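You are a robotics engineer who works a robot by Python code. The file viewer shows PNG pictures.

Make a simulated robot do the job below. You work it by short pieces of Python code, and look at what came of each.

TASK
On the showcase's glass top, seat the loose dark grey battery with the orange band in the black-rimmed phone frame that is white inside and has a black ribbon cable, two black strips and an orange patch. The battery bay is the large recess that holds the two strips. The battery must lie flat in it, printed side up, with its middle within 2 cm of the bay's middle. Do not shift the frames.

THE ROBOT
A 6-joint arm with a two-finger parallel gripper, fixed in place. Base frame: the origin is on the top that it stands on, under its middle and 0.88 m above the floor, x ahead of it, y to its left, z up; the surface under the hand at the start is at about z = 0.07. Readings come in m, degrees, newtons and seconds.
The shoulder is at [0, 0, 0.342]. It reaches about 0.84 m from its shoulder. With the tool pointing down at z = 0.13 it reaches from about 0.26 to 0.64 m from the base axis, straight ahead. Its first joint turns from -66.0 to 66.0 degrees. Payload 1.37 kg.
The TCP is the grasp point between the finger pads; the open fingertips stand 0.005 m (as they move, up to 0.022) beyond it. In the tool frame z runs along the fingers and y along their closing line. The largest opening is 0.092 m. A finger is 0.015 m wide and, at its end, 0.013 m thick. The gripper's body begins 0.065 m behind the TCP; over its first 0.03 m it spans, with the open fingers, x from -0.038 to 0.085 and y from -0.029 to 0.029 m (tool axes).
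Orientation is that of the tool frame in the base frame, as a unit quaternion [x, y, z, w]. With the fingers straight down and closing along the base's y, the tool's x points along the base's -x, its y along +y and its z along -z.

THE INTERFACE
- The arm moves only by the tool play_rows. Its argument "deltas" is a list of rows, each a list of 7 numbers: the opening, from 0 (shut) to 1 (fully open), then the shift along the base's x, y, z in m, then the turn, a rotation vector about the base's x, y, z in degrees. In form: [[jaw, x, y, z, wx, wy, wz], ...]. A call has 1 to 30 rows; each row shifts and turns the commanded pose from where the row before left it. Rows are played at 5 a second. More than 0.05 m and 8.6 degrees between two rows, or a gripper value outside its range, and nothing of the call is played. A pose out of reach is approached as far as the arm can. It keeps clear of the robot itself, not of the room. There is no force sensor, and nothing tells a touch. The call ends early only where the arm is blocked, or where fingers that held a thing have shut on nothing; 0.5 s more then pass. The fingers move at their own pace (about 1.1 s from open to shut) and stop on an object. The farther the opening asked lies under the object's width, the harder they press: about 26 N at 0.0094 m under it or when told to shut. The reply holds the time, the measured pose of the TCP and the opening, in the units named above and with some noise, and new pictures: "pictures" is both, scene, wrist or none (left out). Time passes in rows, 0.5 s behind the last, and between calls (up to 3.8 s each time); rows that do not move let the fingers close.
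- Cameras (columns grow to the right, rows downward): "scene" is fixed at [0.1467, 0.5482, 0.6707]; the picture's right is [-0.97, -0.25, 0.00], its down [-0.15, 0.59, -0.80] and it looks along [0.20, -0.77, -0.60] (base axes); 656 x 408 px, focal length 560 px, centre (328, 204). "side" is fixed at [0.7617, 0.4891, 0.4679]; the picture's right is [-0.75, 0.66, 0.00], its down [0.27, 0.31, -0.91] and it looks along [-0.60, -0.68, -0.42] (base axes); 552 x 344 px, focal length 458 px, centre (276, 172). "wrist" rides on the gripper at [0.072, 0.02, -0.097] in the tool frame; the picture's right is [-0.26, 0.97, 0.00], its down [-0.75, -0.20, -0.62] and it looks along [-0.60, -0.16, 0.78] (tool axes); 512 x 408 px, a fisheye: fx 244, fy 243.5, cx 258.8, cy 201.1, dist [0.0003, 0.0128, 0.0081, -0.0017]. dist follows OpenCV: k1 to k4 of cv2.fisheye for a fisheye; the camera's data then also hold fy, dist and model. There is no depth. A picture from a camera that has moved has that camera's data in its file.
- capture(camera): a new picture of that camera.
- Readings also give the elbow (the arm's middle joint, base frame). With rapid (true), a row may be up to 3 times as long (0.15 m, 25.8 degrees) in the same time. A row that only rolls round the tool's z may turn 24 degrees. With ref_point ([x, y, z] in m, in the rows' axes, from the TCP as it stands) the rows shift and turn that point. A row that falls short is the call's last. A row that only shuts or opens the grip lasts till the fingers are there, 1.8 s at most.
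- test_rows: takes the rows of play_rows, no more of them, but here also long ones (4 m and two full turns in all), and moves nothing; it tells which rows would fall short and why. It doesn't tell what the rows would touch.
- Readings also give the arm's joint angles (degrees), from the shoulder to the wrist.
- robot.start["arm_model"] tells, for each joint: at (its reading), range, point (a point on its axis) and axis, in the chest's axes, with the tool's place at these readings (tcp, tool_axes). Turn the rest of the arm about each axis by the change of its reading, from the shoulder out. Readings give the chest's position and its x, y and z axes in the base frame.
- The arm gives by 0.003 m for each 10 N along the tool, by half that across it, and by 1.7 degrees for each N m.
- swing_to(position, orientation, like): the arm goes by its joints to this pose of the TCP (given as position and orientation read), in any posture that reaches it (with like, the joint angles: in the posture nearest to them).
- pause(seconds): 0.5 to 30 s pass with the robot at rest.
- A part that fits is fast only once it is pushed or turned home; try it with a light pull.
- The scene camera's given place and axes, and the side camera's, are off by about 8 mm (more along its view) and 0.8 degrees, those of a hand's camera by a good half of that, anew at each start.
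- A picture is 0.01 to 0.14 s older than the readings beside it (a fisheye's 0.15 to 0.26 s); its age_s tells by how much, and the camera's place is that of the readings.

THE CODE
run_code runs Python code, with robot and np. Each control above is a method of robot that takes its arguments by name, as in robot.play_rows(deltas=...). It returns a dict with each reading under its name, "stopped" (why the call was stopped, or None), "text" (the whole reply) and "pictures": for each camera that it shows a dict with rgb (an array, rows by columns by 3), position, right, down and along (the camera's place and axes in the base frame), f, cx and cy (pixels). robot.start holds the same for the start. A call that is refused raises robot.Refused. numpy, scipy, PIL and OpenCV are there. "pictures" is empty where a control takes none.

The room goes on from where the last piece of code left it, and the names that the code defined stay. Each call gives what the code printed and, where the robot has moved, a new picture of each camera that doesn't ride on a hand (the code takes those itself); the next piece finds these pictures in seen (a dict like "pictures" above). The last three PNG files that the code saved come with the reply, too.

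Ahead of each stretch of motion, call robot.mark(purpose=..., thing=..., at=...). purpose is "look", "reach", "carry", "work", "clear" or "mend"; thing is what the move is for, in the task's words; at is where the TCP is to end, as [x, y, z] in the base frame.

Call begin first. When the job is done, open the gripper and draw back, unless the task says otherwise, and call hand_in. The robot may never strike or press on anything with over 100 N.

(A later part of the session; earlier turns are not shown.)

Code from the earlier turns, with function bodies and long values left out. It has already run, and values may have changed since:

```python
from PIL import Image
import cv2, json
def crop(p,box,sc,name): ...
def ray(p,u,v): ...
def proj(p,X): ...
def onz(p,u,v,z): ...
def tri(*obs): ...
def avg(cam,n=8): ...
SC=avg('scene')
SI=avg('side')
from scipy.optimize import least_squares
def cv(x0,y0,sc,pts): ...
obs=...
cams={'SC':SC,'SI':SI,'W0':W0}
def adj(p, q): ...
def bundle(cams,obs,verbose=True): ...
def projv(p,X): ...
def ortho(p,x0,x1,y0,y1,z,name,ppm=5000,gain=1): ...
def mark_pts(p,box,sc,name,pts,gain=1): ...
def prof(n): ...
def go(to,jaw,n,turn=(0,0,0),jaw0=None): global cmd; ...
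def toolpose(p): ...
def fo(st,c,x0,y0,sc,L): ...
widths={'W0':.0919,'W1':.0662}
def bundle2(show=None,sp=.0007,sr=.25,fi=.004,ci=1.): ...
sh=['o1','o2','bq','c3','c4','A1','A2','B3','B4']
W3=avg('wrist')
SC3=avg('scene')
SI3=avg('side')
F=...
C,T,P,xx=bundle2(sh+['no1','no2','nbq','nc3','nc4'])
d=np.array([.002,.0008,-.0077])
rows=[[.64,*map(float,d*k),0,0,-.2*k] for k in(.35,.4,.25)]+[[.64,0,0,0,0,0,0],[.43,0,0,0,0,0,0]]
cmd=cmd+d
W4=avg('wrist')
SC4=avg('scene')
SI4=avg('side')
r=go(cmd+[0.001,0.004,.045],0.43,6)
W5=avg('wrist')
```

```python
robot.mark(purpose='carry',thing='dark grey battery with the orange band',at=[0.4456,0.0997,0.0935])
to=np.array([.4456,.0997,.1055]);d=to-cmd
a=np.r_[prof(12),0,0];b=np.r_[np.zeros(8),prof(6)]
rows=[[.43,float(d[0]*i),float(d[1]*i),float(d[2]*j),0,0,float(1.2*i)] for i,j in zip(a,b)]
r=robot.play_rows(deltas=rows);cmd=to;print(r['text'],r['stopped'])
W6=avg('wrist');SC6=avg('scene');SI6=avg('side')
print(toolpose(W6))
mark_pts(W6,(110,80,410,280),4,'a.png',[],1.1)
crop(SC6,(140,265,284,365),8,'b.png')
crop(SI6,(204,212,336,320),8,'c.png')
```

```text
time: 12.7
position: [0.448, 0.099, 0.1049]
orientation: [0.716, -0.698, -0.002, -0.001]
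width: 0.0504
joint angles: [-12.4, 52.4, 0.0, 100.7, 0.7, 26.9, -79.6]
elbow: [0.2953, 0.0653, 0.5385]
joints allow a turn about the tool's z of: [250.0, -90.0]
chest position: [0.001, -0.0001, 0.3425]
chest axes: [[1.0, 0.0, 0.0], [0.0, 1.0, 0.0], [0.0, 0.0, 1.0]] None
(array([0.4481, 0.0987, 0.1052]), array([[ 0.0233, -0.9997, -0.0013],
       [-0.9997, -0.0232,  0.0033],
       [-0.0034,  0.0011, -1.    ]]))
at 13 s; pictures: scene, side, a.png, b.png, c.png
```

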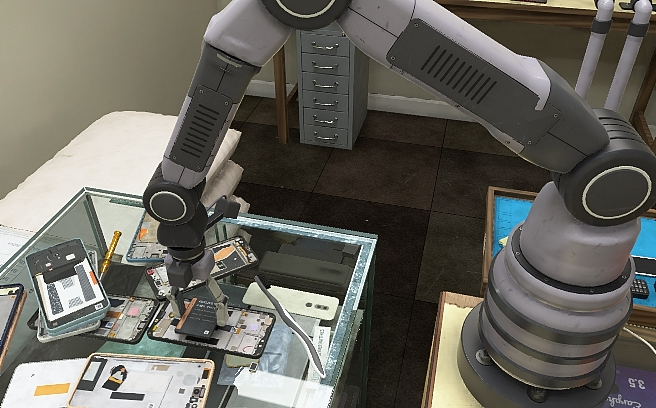

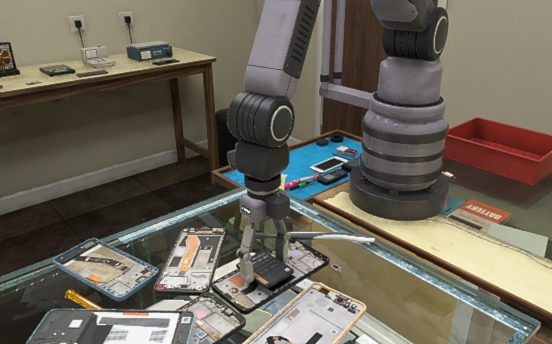

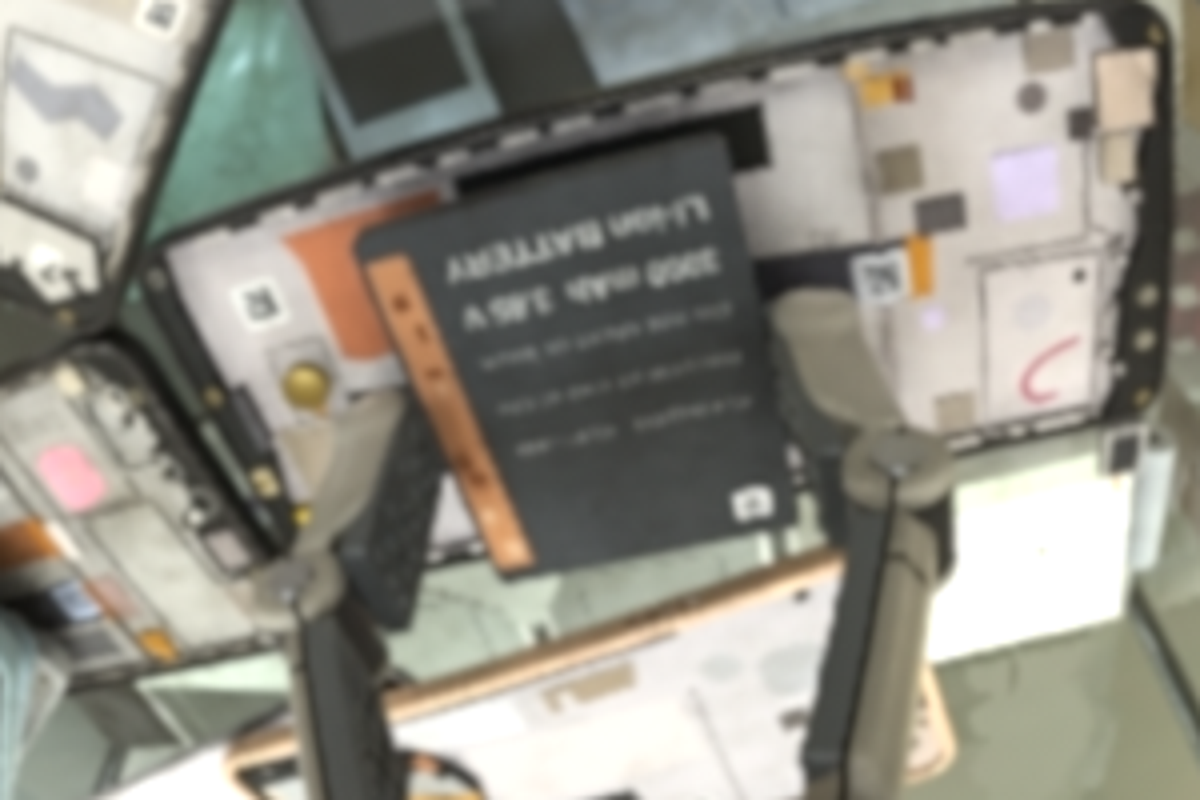

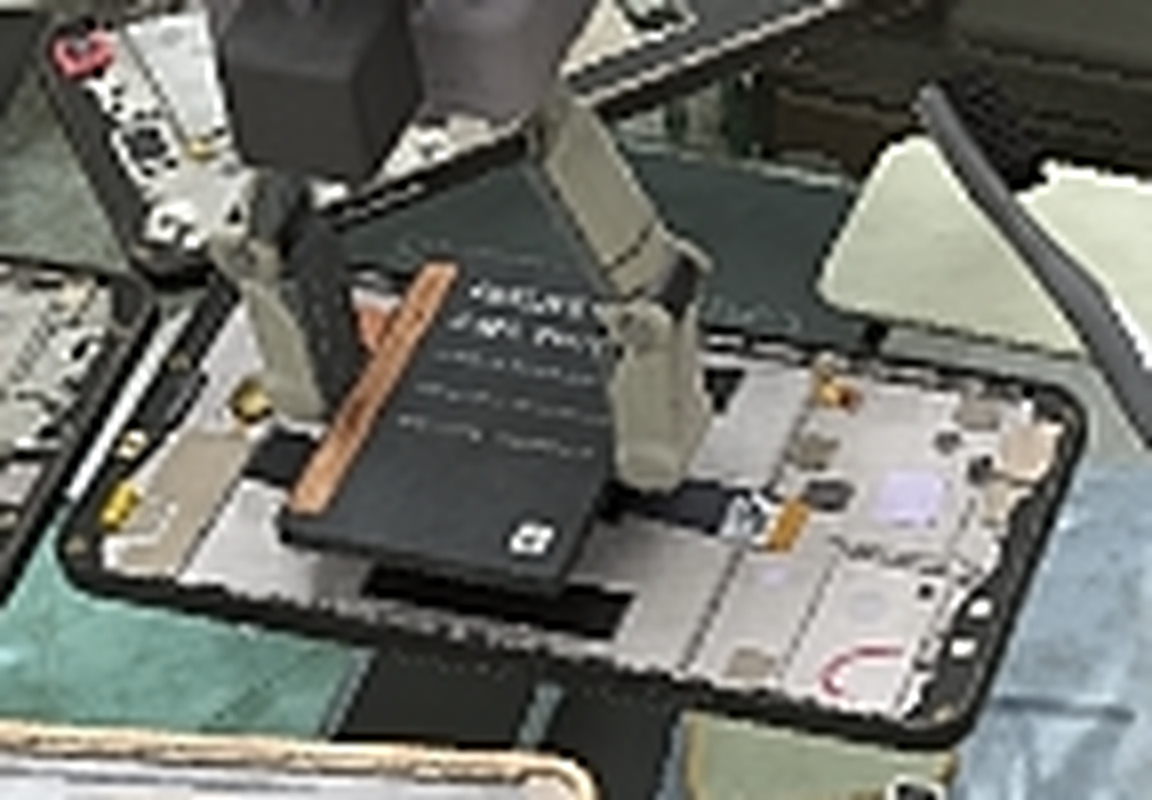

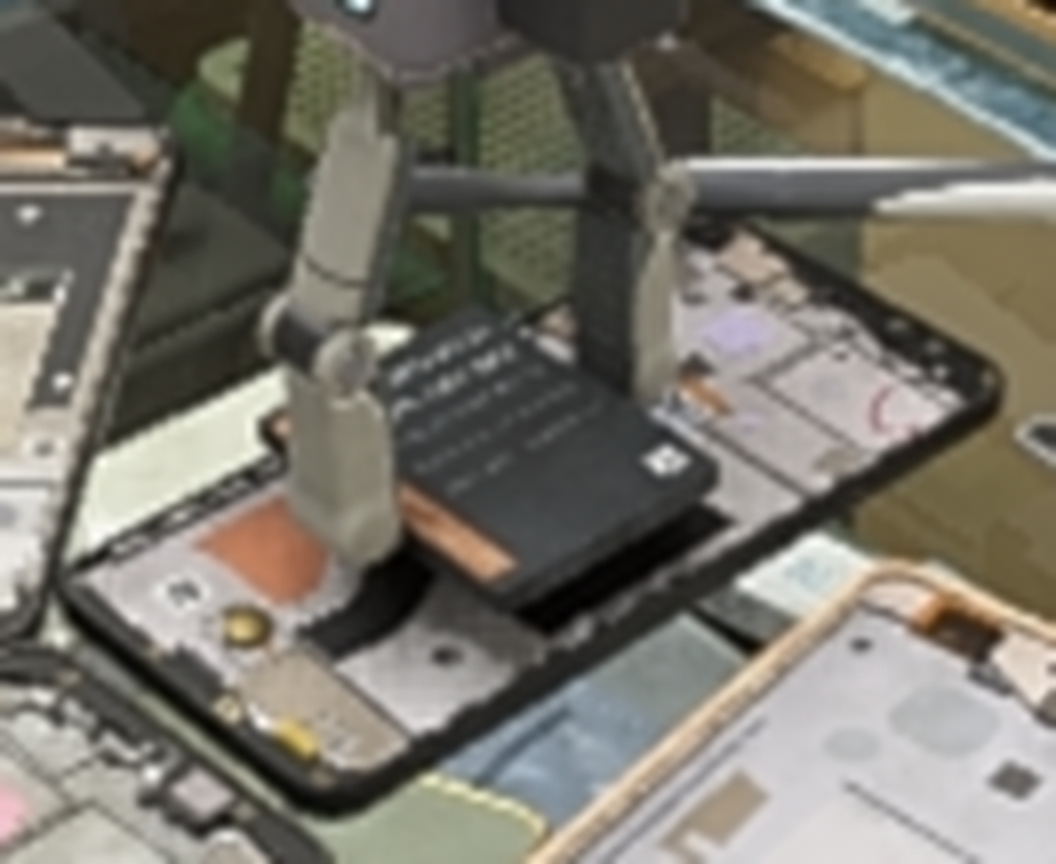

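```python
cams['W6']=W6;widths['W6']=.0504
obs['W6']=cv(110,80,4,dict(A1=(452,178),A2=(762,102),A3=(772,168),purple=(1026,183),gold=(307,386),qr=(260,304),ho1=(388,261),ho2=(518,568),hbq=(753,504),hc3=(797,523),hc4=(497,583),k1=(1079,274),k2=(1031,97),k3=(898,169),k4=(954,410),k5=(932,318)))
obs['SC'].update(cv(140,265,8,dict(ho1=(444,264),ho2=(305,512),hbq=(531,540),hc3=(562,578),hc4=(277,518),k1=(926,592),k2=(947,442),k3=(815,451),k4=(750,663),k5=(770,577))))
obs['SI'].update(cv(204,212,8,dict(ho2=(500,574),hbq=(665,460),hc3=(718,468),hc4=(492,596),k3=(638,360),k4=(834,460))))
obs['W0'].update(cv(360,0,8,dict(k1=(382,37),k2=(222,88),k3=(282,215),k4=(509,168))))
F+=fo('W6','W6',110,80,4,[('pin',1,1,897,452),('pin',1,-1,287,580),('tip',1,1,760,304),('tip',1,-1,416,390)])
F+=fo('W6','SI',204,212,8,[('pin',-1,-1,348,360),('pin',-1,1,672,198)])
C,T,P,xx=bundle2(['A1','A2','A3','B3','B4','purple','k1','k2','k3','k4','dot','screw','qr','gold','ho1','ho2','hbq','hc3','hc4','no1','no2','nbq'])
zb=np.mean([P[k][2] for k in('A1','A2','A3','A4','B1','B2','B3','B4')]);zh=np.mean([P[k][2] for k in('ho1','ho2','hbq')]);print(zb,zh)
ortho(C['W6'],.35,.52,.05,.145,zb,'a.png',7000,1.2)
ortho(C['W6'],.35,.52,.05,.145,zh,'b.png',7000,1.5)
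ortho(C['W0'],.35,.52,.05,.145,zb+.0025,'c.png',7000,1)
```

```text
cost 112.27041347857545 495 [[-0.0088  0.0017  0.0026 -0.0032 -0.0018  0.0002]
 [-0.0004  0.0049 -0.0037 -0.0059 -0.0102  0.0048]
 [ 0.0005 -0.0003 -0.0019  0.0016 -0.0034  0.0059]
 [-0.      0.0001  0.0001 -0.0022 -0.001   0.0021]
 [ 0.0022 -0.      0.0005  0.0004 -0.0036 -0.0189]
 [ 0.0001  0.0004  0.0001  0.002  -0.001  -0.0011]
 [-0.002  -0.0007 -0.0013 -0.0001  0.0031  0.004 ]
 [-0.0003  0.0001  0.0005  0.0006 -0.0009  0.003 ]
 [ 0.0013  0.     -0.0015  0.0124  0.0073 -0.    ]]
finger [0.0069 0.0011 0.0087 0.0101 0.0401 0.005  0.0158 0.0186 0.0184 0.0203] [0.0002 0.0002 0.0003 0.0002 0.0004 0.0002 0.0005 0.0005 0.0005 0.0005]
A1 [0.4609 0.0677 0.0724] [0.0006 0.0006 0.0008]
A2 [0.4163 0.0668 0.0728] [0.0006 0.0006 0.0008]
A3 [0.4167 0.0768 0.0723] [0.0006 0.0006 0.0008]
B3 [0.4159 0.1262 0.072 ] [0.0007 0.0008 0.0009]
B4 [0.4599 0.1277 0.0724] [0.0007 0.0008 0.0009]
dot [0.4427 0.0941 0.0727] [0.0007 0.0007 0.0008]
screw [0.4747 0.1203 0.0726] [0.0007 0.0008 0.0009]
gold [0.4955 0.0945 0.0736] [0.0007 0.0007 0.0008]
purple [0.3781 0.0863 0.0724] [0.0006 0.0006 0.0008]
qr [0.4972 0.0789 0.0722] [0.0007 0.0007 0.0008]
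no1 [ 0.4095 -0.1325  0.0733] [0.0006 0.0005 0.0007]
no2 [ 0.4099 -0.075   0.073 ] [0.0006 0.0006 0.0007]
nbq [ 0.3704 -0.0791  0.073 ] [0.0005 0.0005 0.0007]
ho1 [0.4686 0.0707 0.0895] [0.0006 0.0006 0.0009]
ho2 [0.468  0.1271 0.0896] [0.0007 0.0008 0.0008]
hbq [0.429  0.123  0.0897] [0.0006 0.0007 0.0008]
hc3 [0.4226 0.1292 0.0889] [0.0006 0.0008 0.0008]
hc4 [0.4723 0.1297 0.0894] [0.0007 0.0008 0.0008]
k1 [0.369  0.1041 0.0718] [0.0007 0.0007 0.0009]
k2 [0.3767 0.0728 0.0721] [0.0006 0.0006 0.0009]
k3 [0.3981 0.0807 0.0725] [0.0006 0.0006 0.0008]
k4 [0.3918 0.1257 0.0728] [0.0007 0.0007 0.0008]
W0 [ 0.4576 -0.1139  0.288 ] [ 0.1206 -0.0581 -0.1413]
W1 [ 0.3394 -0.1134  0.151 ] [88.7938 -0.5811 -0.0387]
W2 [ 0.3364 -0.1123  0.0981] [90.7002 -0.1902 -0.0001]
W3 [ 0.3863 -0.1048  0.0972] [90.6096  0.1384 -0.1398]
W6 [0.4478 0.0988 0.1057] [91.503   0.0195  0.2275]
0.0724165798866962 0.08960324318611655
at 13 s; pictures: a.png, b.png, c.png
```

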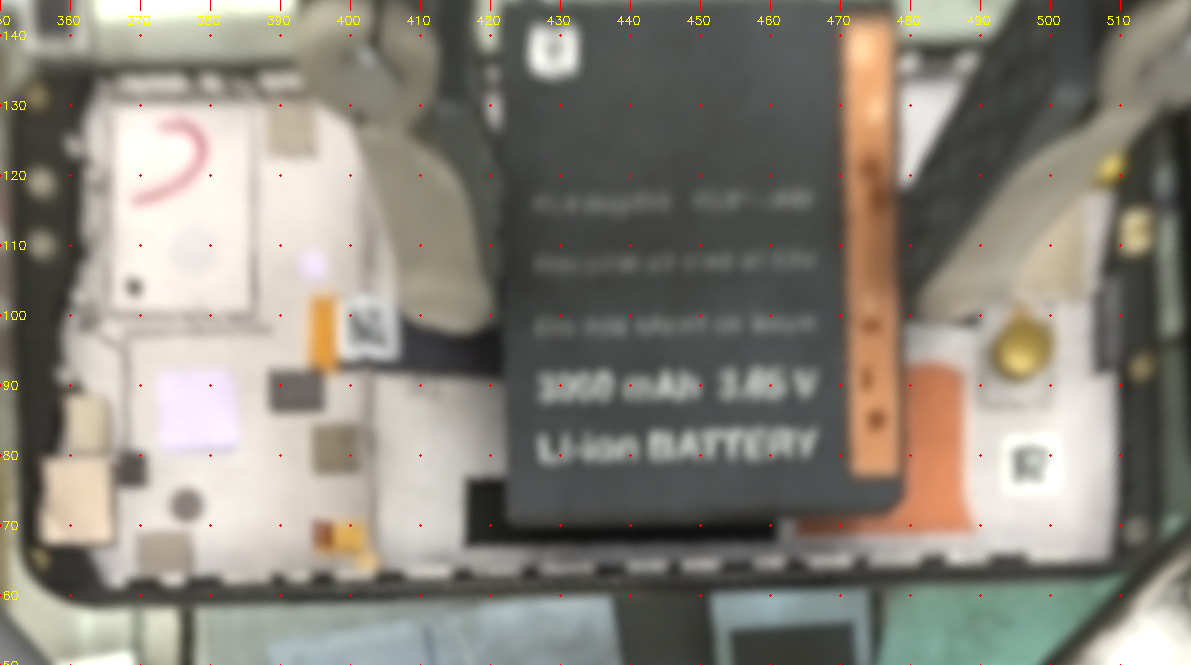

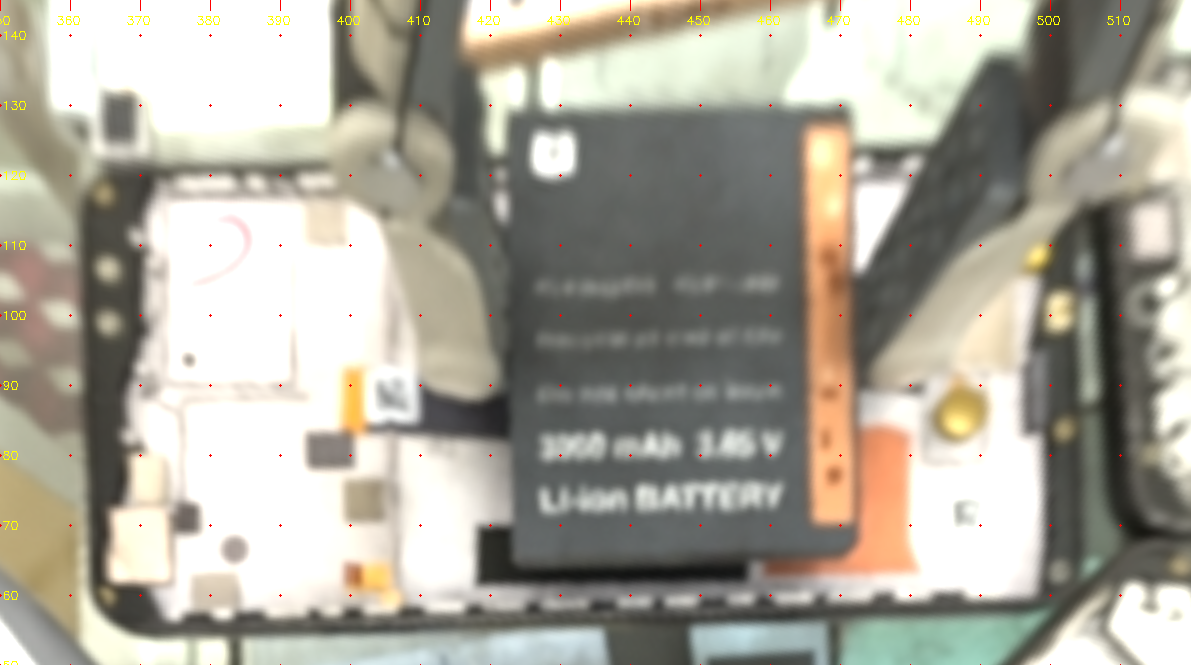

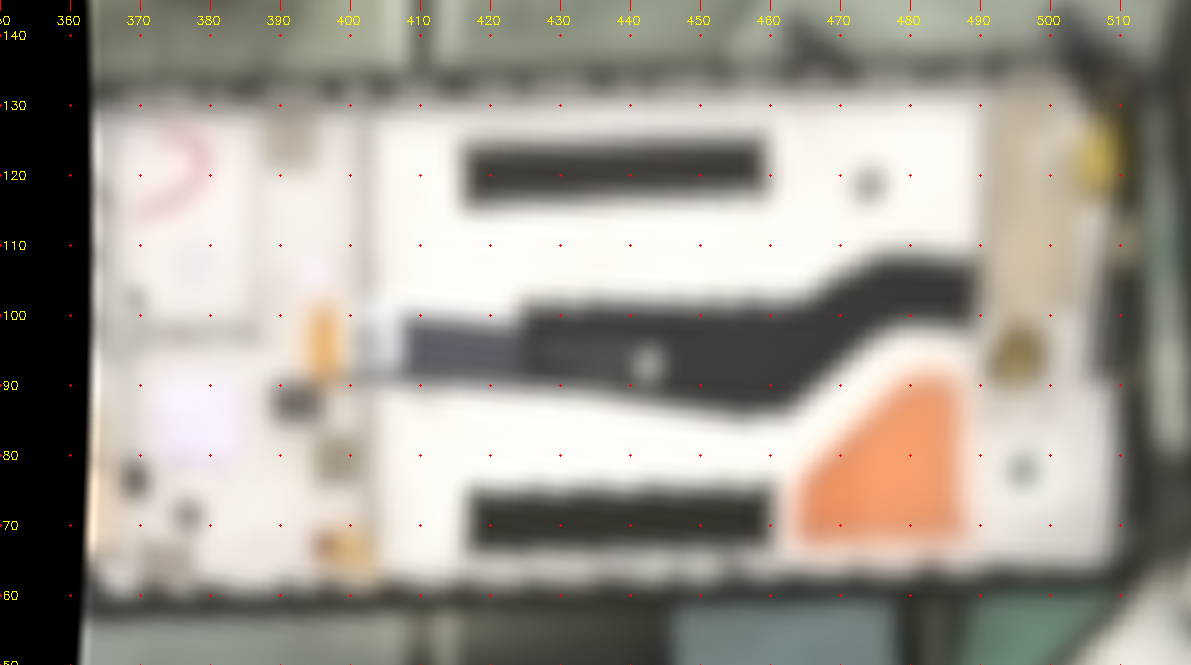

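```python
robot.mark(purpose='carry',thing='dark grey battery with the orange band',at=[0.445,0.0988,0.0932])
r=go(cmd+[-.0007,-.0009,-.0122],0.43,5)
W7=avg('wrist');SC7=avg('scene');SI7=avg('side')
print(toolpose(W7))
mark_pts(W7,(110,80,410,280),4,'a.png',[],1.1)
crop(SC7,(140,265,284,365),8,'b.png')
crop(SI7,(204,212,336,320),8,'c.png')
```

```text
time: 14.0
position: [0.4467, 0.0978, 0.0934]
orientation: [0.716, -0.698, -0.002, -0.001]
width: 0.0504
joint angles: [-12.2, 54.0, 0.0, 100.4, 0.7, 25.6, -79.8]
elbow: [0.3006, 0.0633, 0.5318]
joints allow a turn about the tool's z of: [250.0, -90.0]
chest position: [0.001, -0.0001, 0.3425]
chest axes: [[1.0, 0.0, 0.0], [0.0, 1.0, 0.0], [0.0, 0.0, 1.0]]
stopped None
(array([0.4469, 0.0962, 0.0932]), array([[ 0.0242, -0.9997, -0.0011],
       [-0.9998, -0.0242,  0.0022],
       [-0.0022,  0.001 , -1.    ]]))
at 14 s; pictures: scene, side, a.png, b.png, c.png
```

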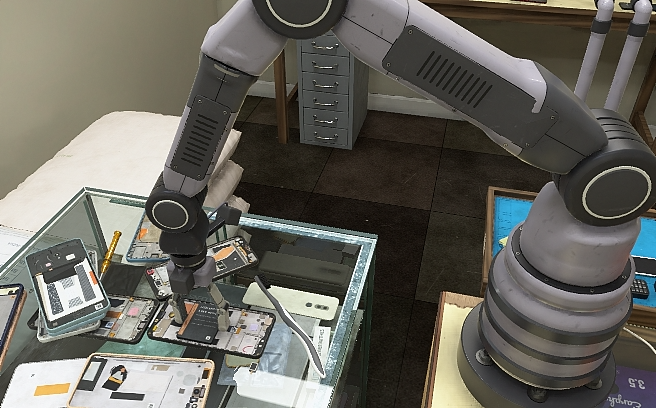

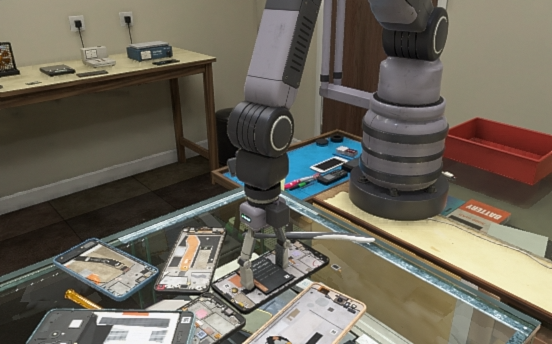

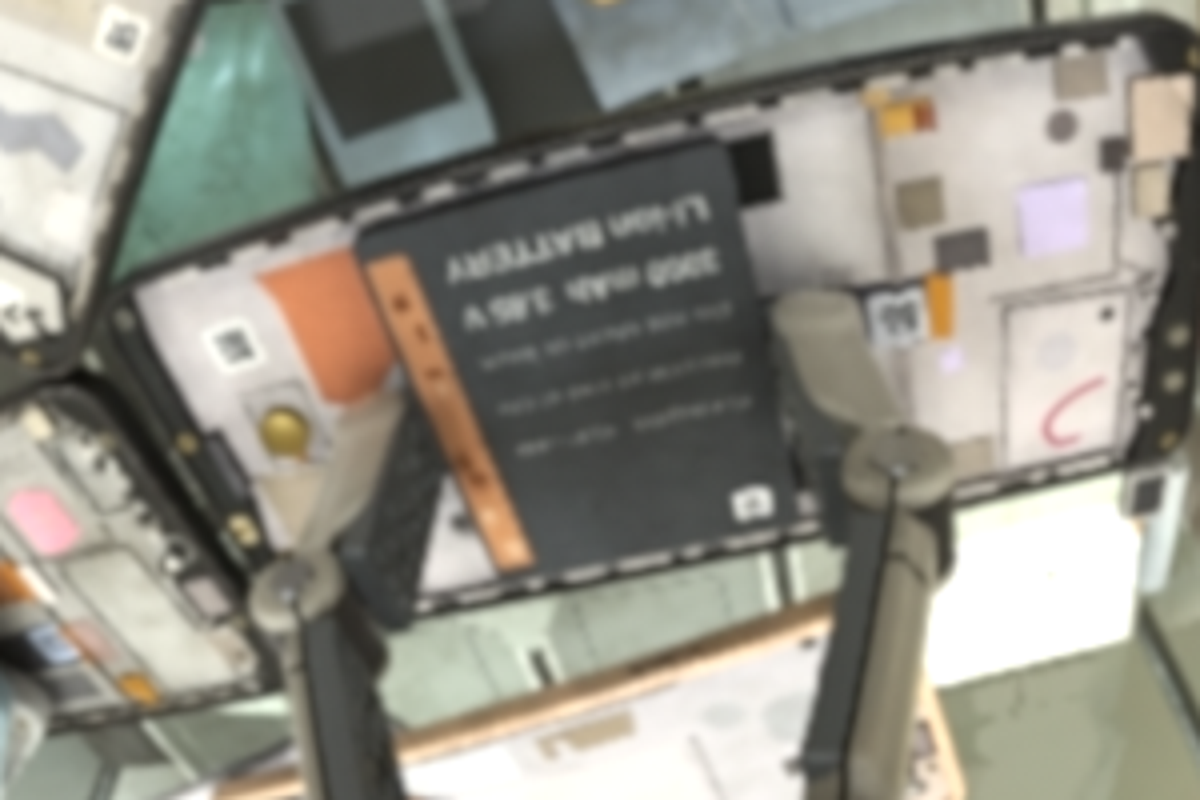

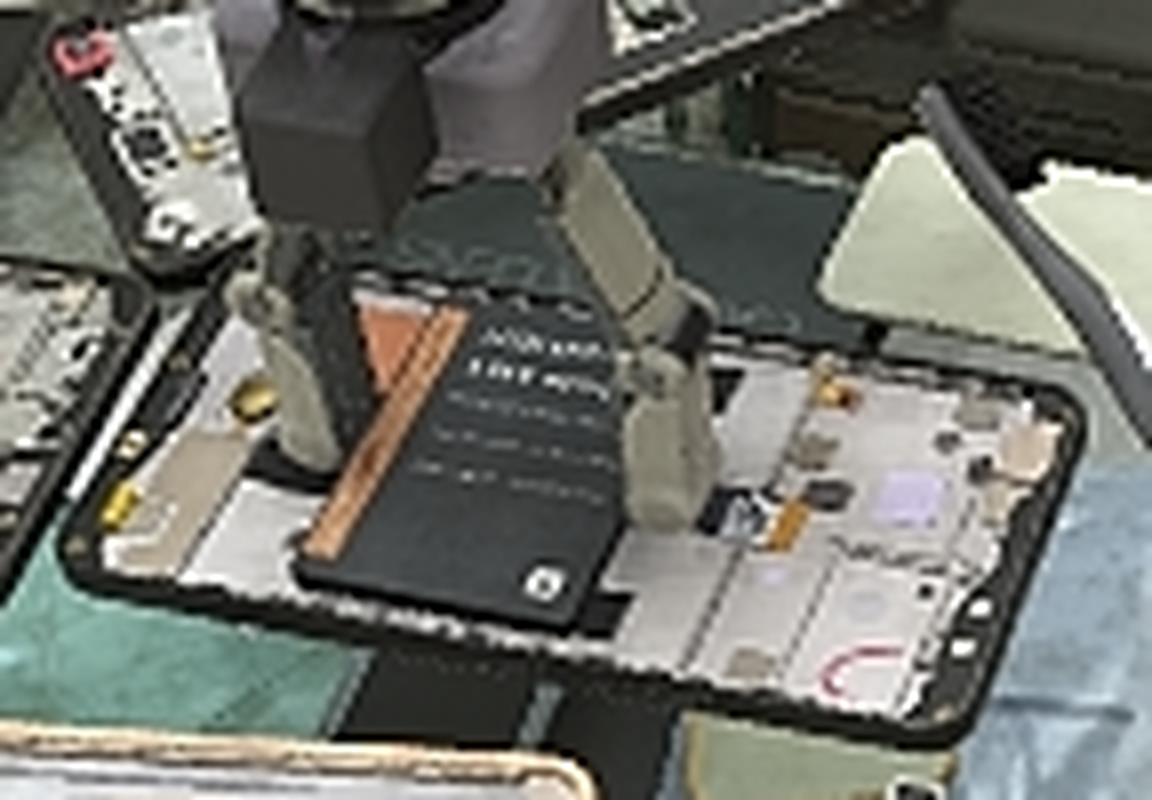

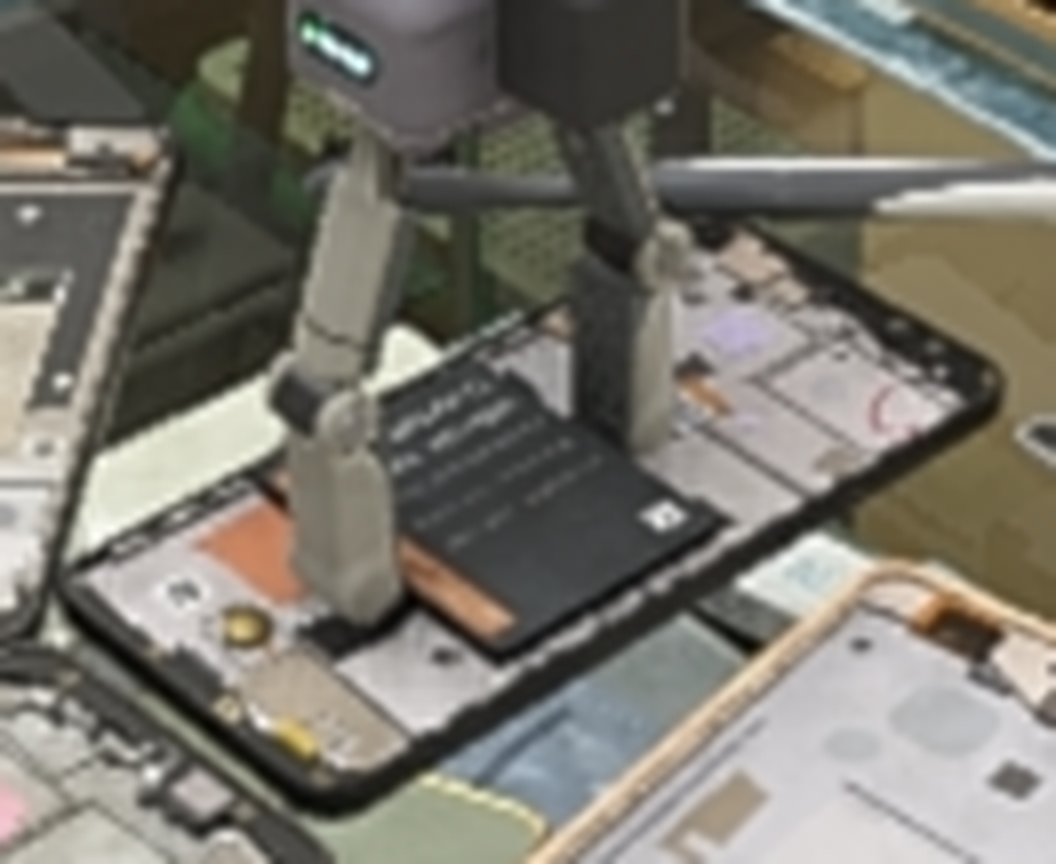

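```python
o7=cv(110,80,4,dict(A2=(772,128),A3=(783,202),purple=(1053,217),gold=(285,431),qr=(235,347),k1=(1106,313),k2=(1062,125),k3=(920,202),k5=(951,359)))
rr=least_squares(lambda t:np.concatenate([proj({**C['W6'],'position':C['W6']['position']+t},P[k])-v for k,v in o7.items()]),np.zeros(3))
print(rr.x,np.round(rr.fun,1),'top above bay floor',zh+rr.x[2]-zb)
print(tri((C['SC'],140+544/8,265+583/8),(C['SI'],204+663/8,212+516/8)), tri((C['SC'],*obs['SC']['hbq']),(C['SI'],*obs['SI']['hbq'])))
```

```text
[-0.0005 -0.0001 -0.0122] [ 0.2  0.8 -0.4 -0.5  0.5 -0.1  0.   0.1  0.  -0.3  0.2 -0.2 -0.1  0.
 -0.2  0.  -0.1  0.2] top above bay floor 0.005003168460304325
(array([0.4289, 0.1221, 0.0777]), [0.00012692492357099883, 0.00012692492357100634]) (array([0.4292, 0.123 , 0.0896]), [0.0002676931645816385, 0.0002676931645816806])
at 14 s; pictures: none, as the robot has not moved
```

```python
robot.mark(purpose='carry',thing='dark grey battery with the orange band',at=[0.445,0.0984,0.0927])
r=robot.play_rows(deltas=[[.43,0,-.0004,-.0006,0,0,0]]);cmd=cmd+[0,-.0004,-.0006];print(r['position'],r['stopped'])
robot.mark(purpose='clear',thing='dark grey battery with the orange band',at=[0.445,0.0984,0.2127])
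pr=prof(9);cs=np.cumsum(pr)
rows=[[.62,0,0,0,0,0,0]]+[[float(.62+.38*max(0,(c-.25)/.75)) if c<.999 else 1.0,0,0,float(.12*k),0,0,0] for k,c in zip(pr,cs)]
r=robot.play_rows(deltas=rows);cmd=cmd+[0,0,.12];print(r['text'],r['stopped'])
W8=avg('wrist');SC8=avg('scene');SI8=avg('side')
crop(W8,(160,50,370,190),6,'a.png')
crop(SC8,(140,285,284,365),8,'b.png')
crop(SI8,(204,232,336,320),8,'c.png')
```

```text
[0.4469, 0.0977, 0.0932] None
time: 17.0
position: [0.4455, 0.0985, 0.2135]
orientation: [0.715, -0.699, 0.0, 0.0]
width: 0.0919
joint angles: [-12.4, 39.1, 0.0, 100.2, 0.2, 40.7, -79.1]
elbow: [0.2416, 0.053, 0.5997]
joints allow a turn about the tool's z of: [250.0, -90.0]
chest position: [0.001, -0.0001, 0.3425]
chest axes: [[1.0, 0.0, 0.0], [0.0, 1.0, 0.0], [0.0, 0.0, 1.0]] None
at 17 s; pictures: scene, side, a.png, b.png, c.png
```

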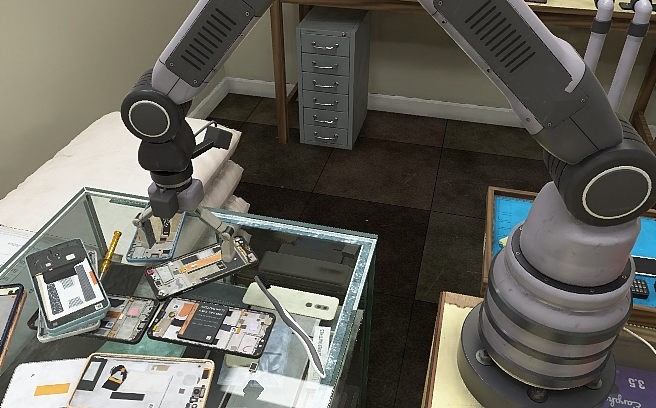

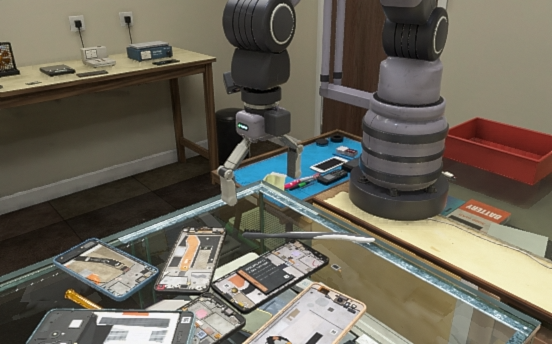

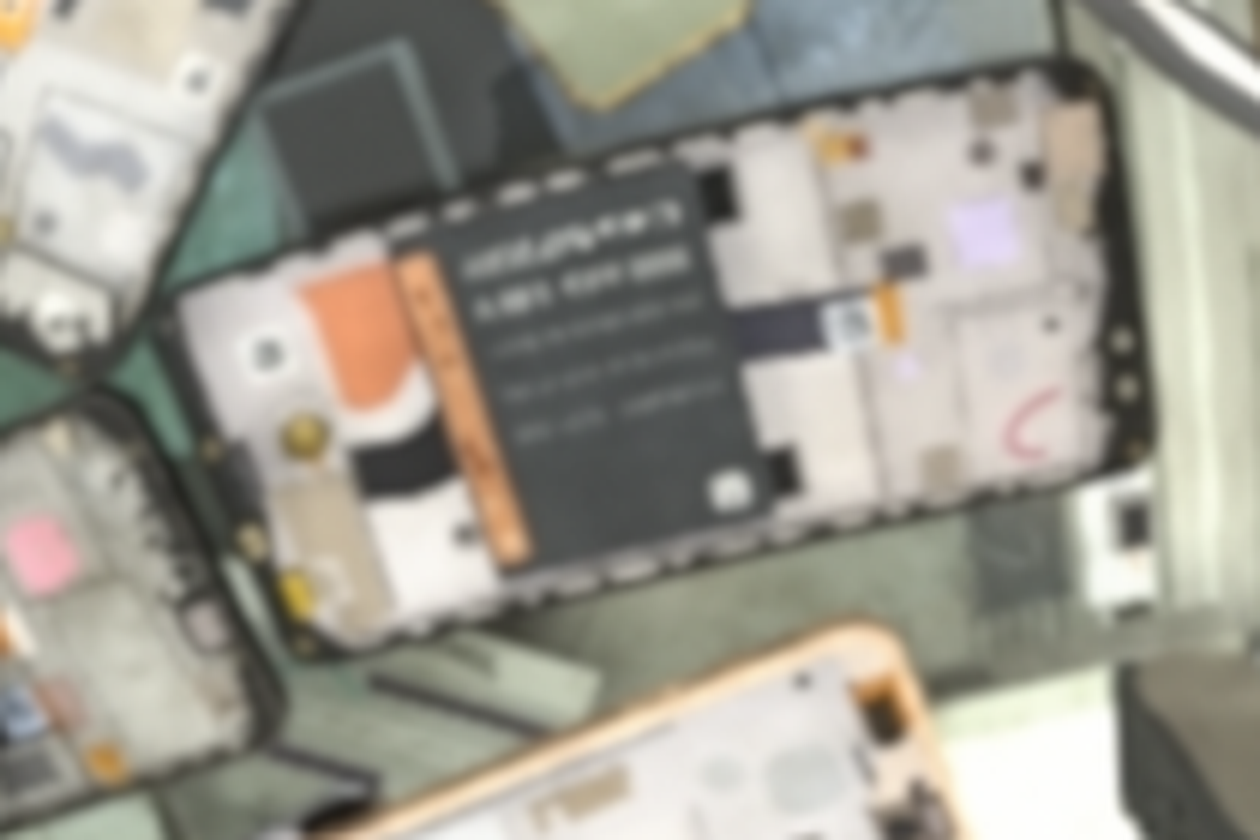

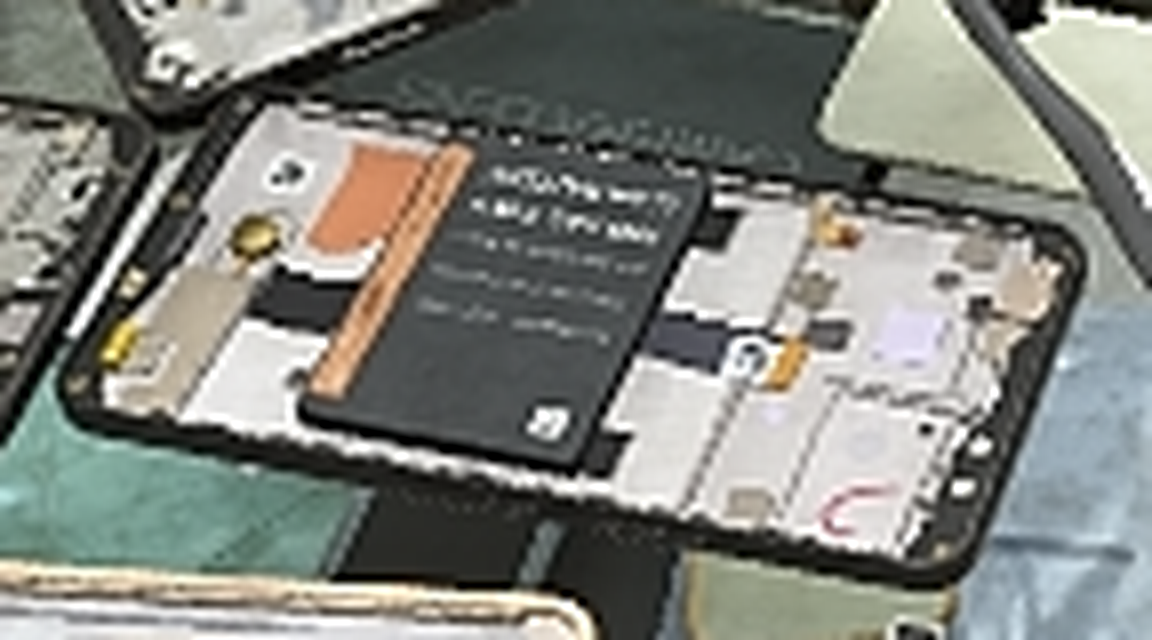

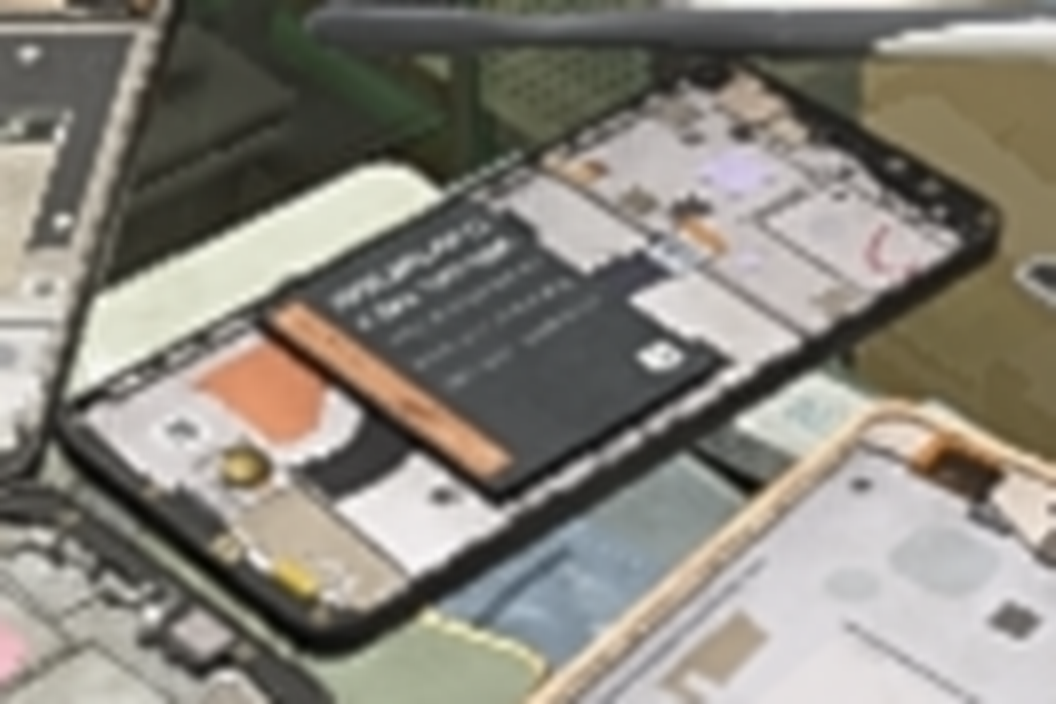

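```python
cams['W8']=W8;widths['W8']=.0919
obs['W8']=cv(160,50,6,dict(purple=(986,232),gold=(305,437),qr=(268,353),k1=(1051,324),k2=(983,152),k3=(860,221),k4=(940,466),k5=(906,366),screw=(463,535),fo1=(411,256),fo2=(517,562),fbq=(731,490),fc3=(776,511),fc4=(498,578)))
obs['SC'].update(cv(140,285,8,dict(fo1=(461,146),fo2=(322,398),fbq=(547,423),fc3=(580,459),fc4=(296,402))))
obs['SI'].update(cv(204,232,8,dict(fo1=(281,309),fo2=(498,472),fbq=(660,357),fc4=(490,492))))
F+=[('W8','W8',*f[2:]) for f in F if f[0]=='W0' and f[1]=='W0']
C,T,P,xx=bundle2(['fo1','fo2','fbq','fc3','fc4','A1','A2','B3','B4','screw'])
ortho(C['W8'],.35,.52,.05,.145,P['fbq'][2],'a.png',7000,1.3)
d=np.abs(SC8['rgb']-SC['rgb']).sum(-1);d2=np.abs(SI8['rgb']-SI['rgb']).sum(-1)
im=np.zeros((408,656+552));im[:,:656]=d;im[:344,656:]=d2
Image.fromarray(np.clip(im,0,255).astype(np.uint8)).save('c.png')
g=lambda p,b:np.asarray(p['rgb'],np.float32).mean(-1)[b[1]:b[3],b[0]:b[2]].copy()
for n,A,B,b in[('target frame, scene',SC,SC8,(228,310,274,357)),('target frame, side',SI,SI8,(212,280,250,312)),('neighbour',SI,SI8,(160,235,215,285)),('neighbour 2',SI,SI8,(190,305,235,335))]:
    M=np.eye(2,3,dtype=np.float32);cc,M=cv2.findTransformECC(g(A,b),g(B,b),M,cv2.MOTION_TRANSLATION);print(n,'px shift',M[:,2],cc)
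```

```text
cost 126.71900391266261 559 [[-0.0086  0.0002  0.0006 -0.0048 -0.002   0.0013]
 [-0.0005  0.0034 -0.0055 -0.0076 -0.0097  0.0043]
 [ 0.0004 -0.0004 -0.0021  0.0014 -0.0028  0.0057]
 [ 0.0001 -0.0001  0.0006 -0.0007 -0.0011  0.0013]
 [ 0.0021 -0.      0.0007  0.0013 -0.0041 -0.0195]
 [ 0.0001  0.0004  0.0002  0.0027 -0.0017 -0.0015]
 [-0.002  -0.0006 -0.0012  0.0001  0.003   0.0038]
 [-0.      0.0005  0.0012  0.0009 -0.0011  0.0021]
 [-0.0003 -0.0003 -0.0027 -0.0021  0.0015  0.0022]
 [ 0.0012 -0.0002 -0.0017  0.013   0.0064  0.    ]]
finger [0.0069 0.0011 0.0088 0.0101 0.0403 0.005  0.0158 0.0187 0.0185 0.0204
 0.005 ] [0.0002 0.0002 0.0003 0.0002 0.0004 0.0002 0.0005 0.0005 0.0005 0.0005
 0.0004]
A1 [0.4613 0.0682 0.0728] [0.0005 0.0006 0.0009]
A2 [0.4165 0.0673 0.0732] [0.0005 0.0006 0.0009]
B3 [0.4162 0.1268 0.0724] [0.0006 0.0007 0.0009]
B4 [0.4603 0.1284 0.0729] [0.0007 0.0008 0.0009]
screw [0.4754 0.1208 0.073 ] [0.0006 0.0007 0.0009]
fo1 [0.4691 0.069  0.0774] [0.0006 0.0006 0.0009]
fo2 [0.4678 0.1262 0.077 ] [0.0006 0.0007 0.0009]
fbq [0.4289 0.1219 0.0773] [0.0006 0.0007 0.0009]
fc3 [0.4216 0.1275 0.0768] [0.0007 0.0007 0.001 ]
fc4 [0.4717 0.1284 0.0768] [0.0006 0.0007 0.0009]
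W0 [ 0.4577 -0.1141  0.2885] [ 0.0752 -0.0643 -0.0539]
W1 [ 0.3393 -0.1133  0.1512] [88.7586 -0.6109  0.0145]
W2 [ 0.3364 -0.1123  0.0982] [90.6765 -0.2266  0.0428]
W3 [ 0.3864 -0.1047  0.0973] [90.6005  0.1346 -0.1304]
W6 [0.4481 0.0992 0.1064] [91.4525  0.0094  0.2447]
W8 [0.4466 0.0987 0.211 ] [91.4405  0.0995 -0.0893]
target frame, scene px shift [ 0.068  -0.1726] 0.9899095626630361
target frame, side px shift [-0.3736  0.0125] 0.9552203301197036
neighbour px shift [-0.0136  0.0063] 0.9987242637139885
neighbour 2 px shift [0.0057 0.0295] 0.9966229593122825
at 17 s; pictures: a.png, c.png
```

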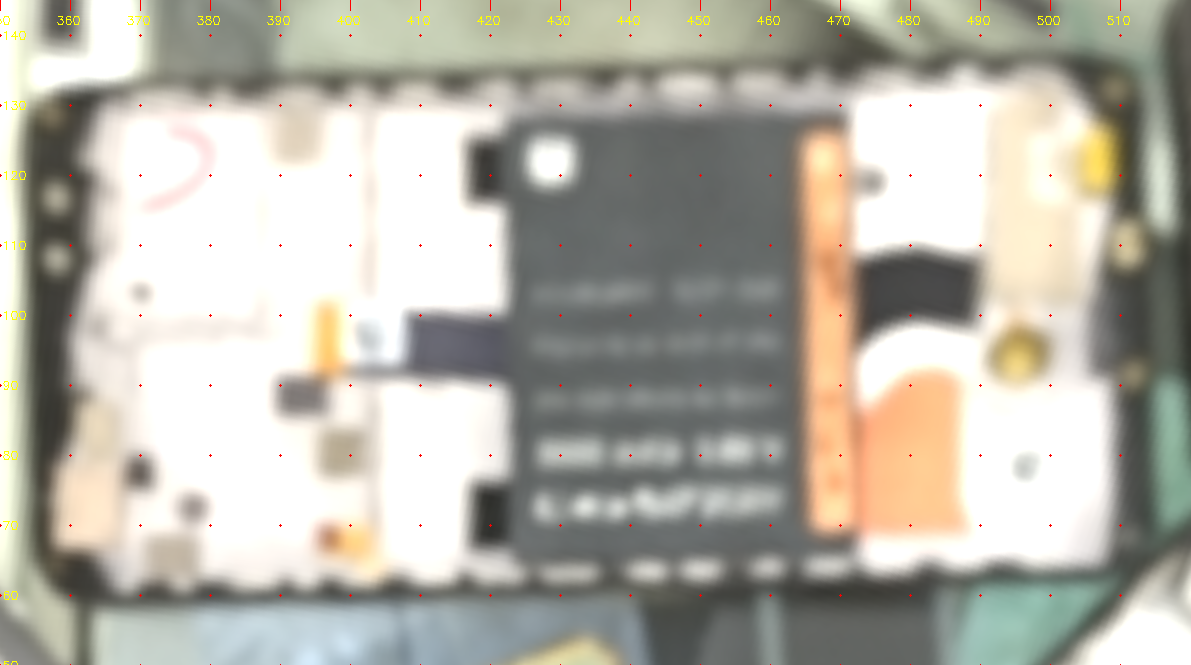

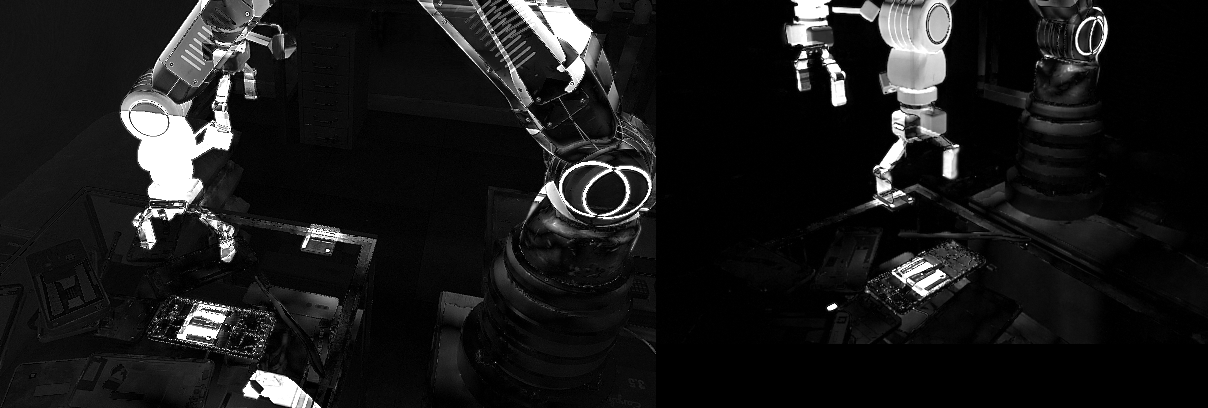

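Request:
hand_in()

```text
Handed in.
```

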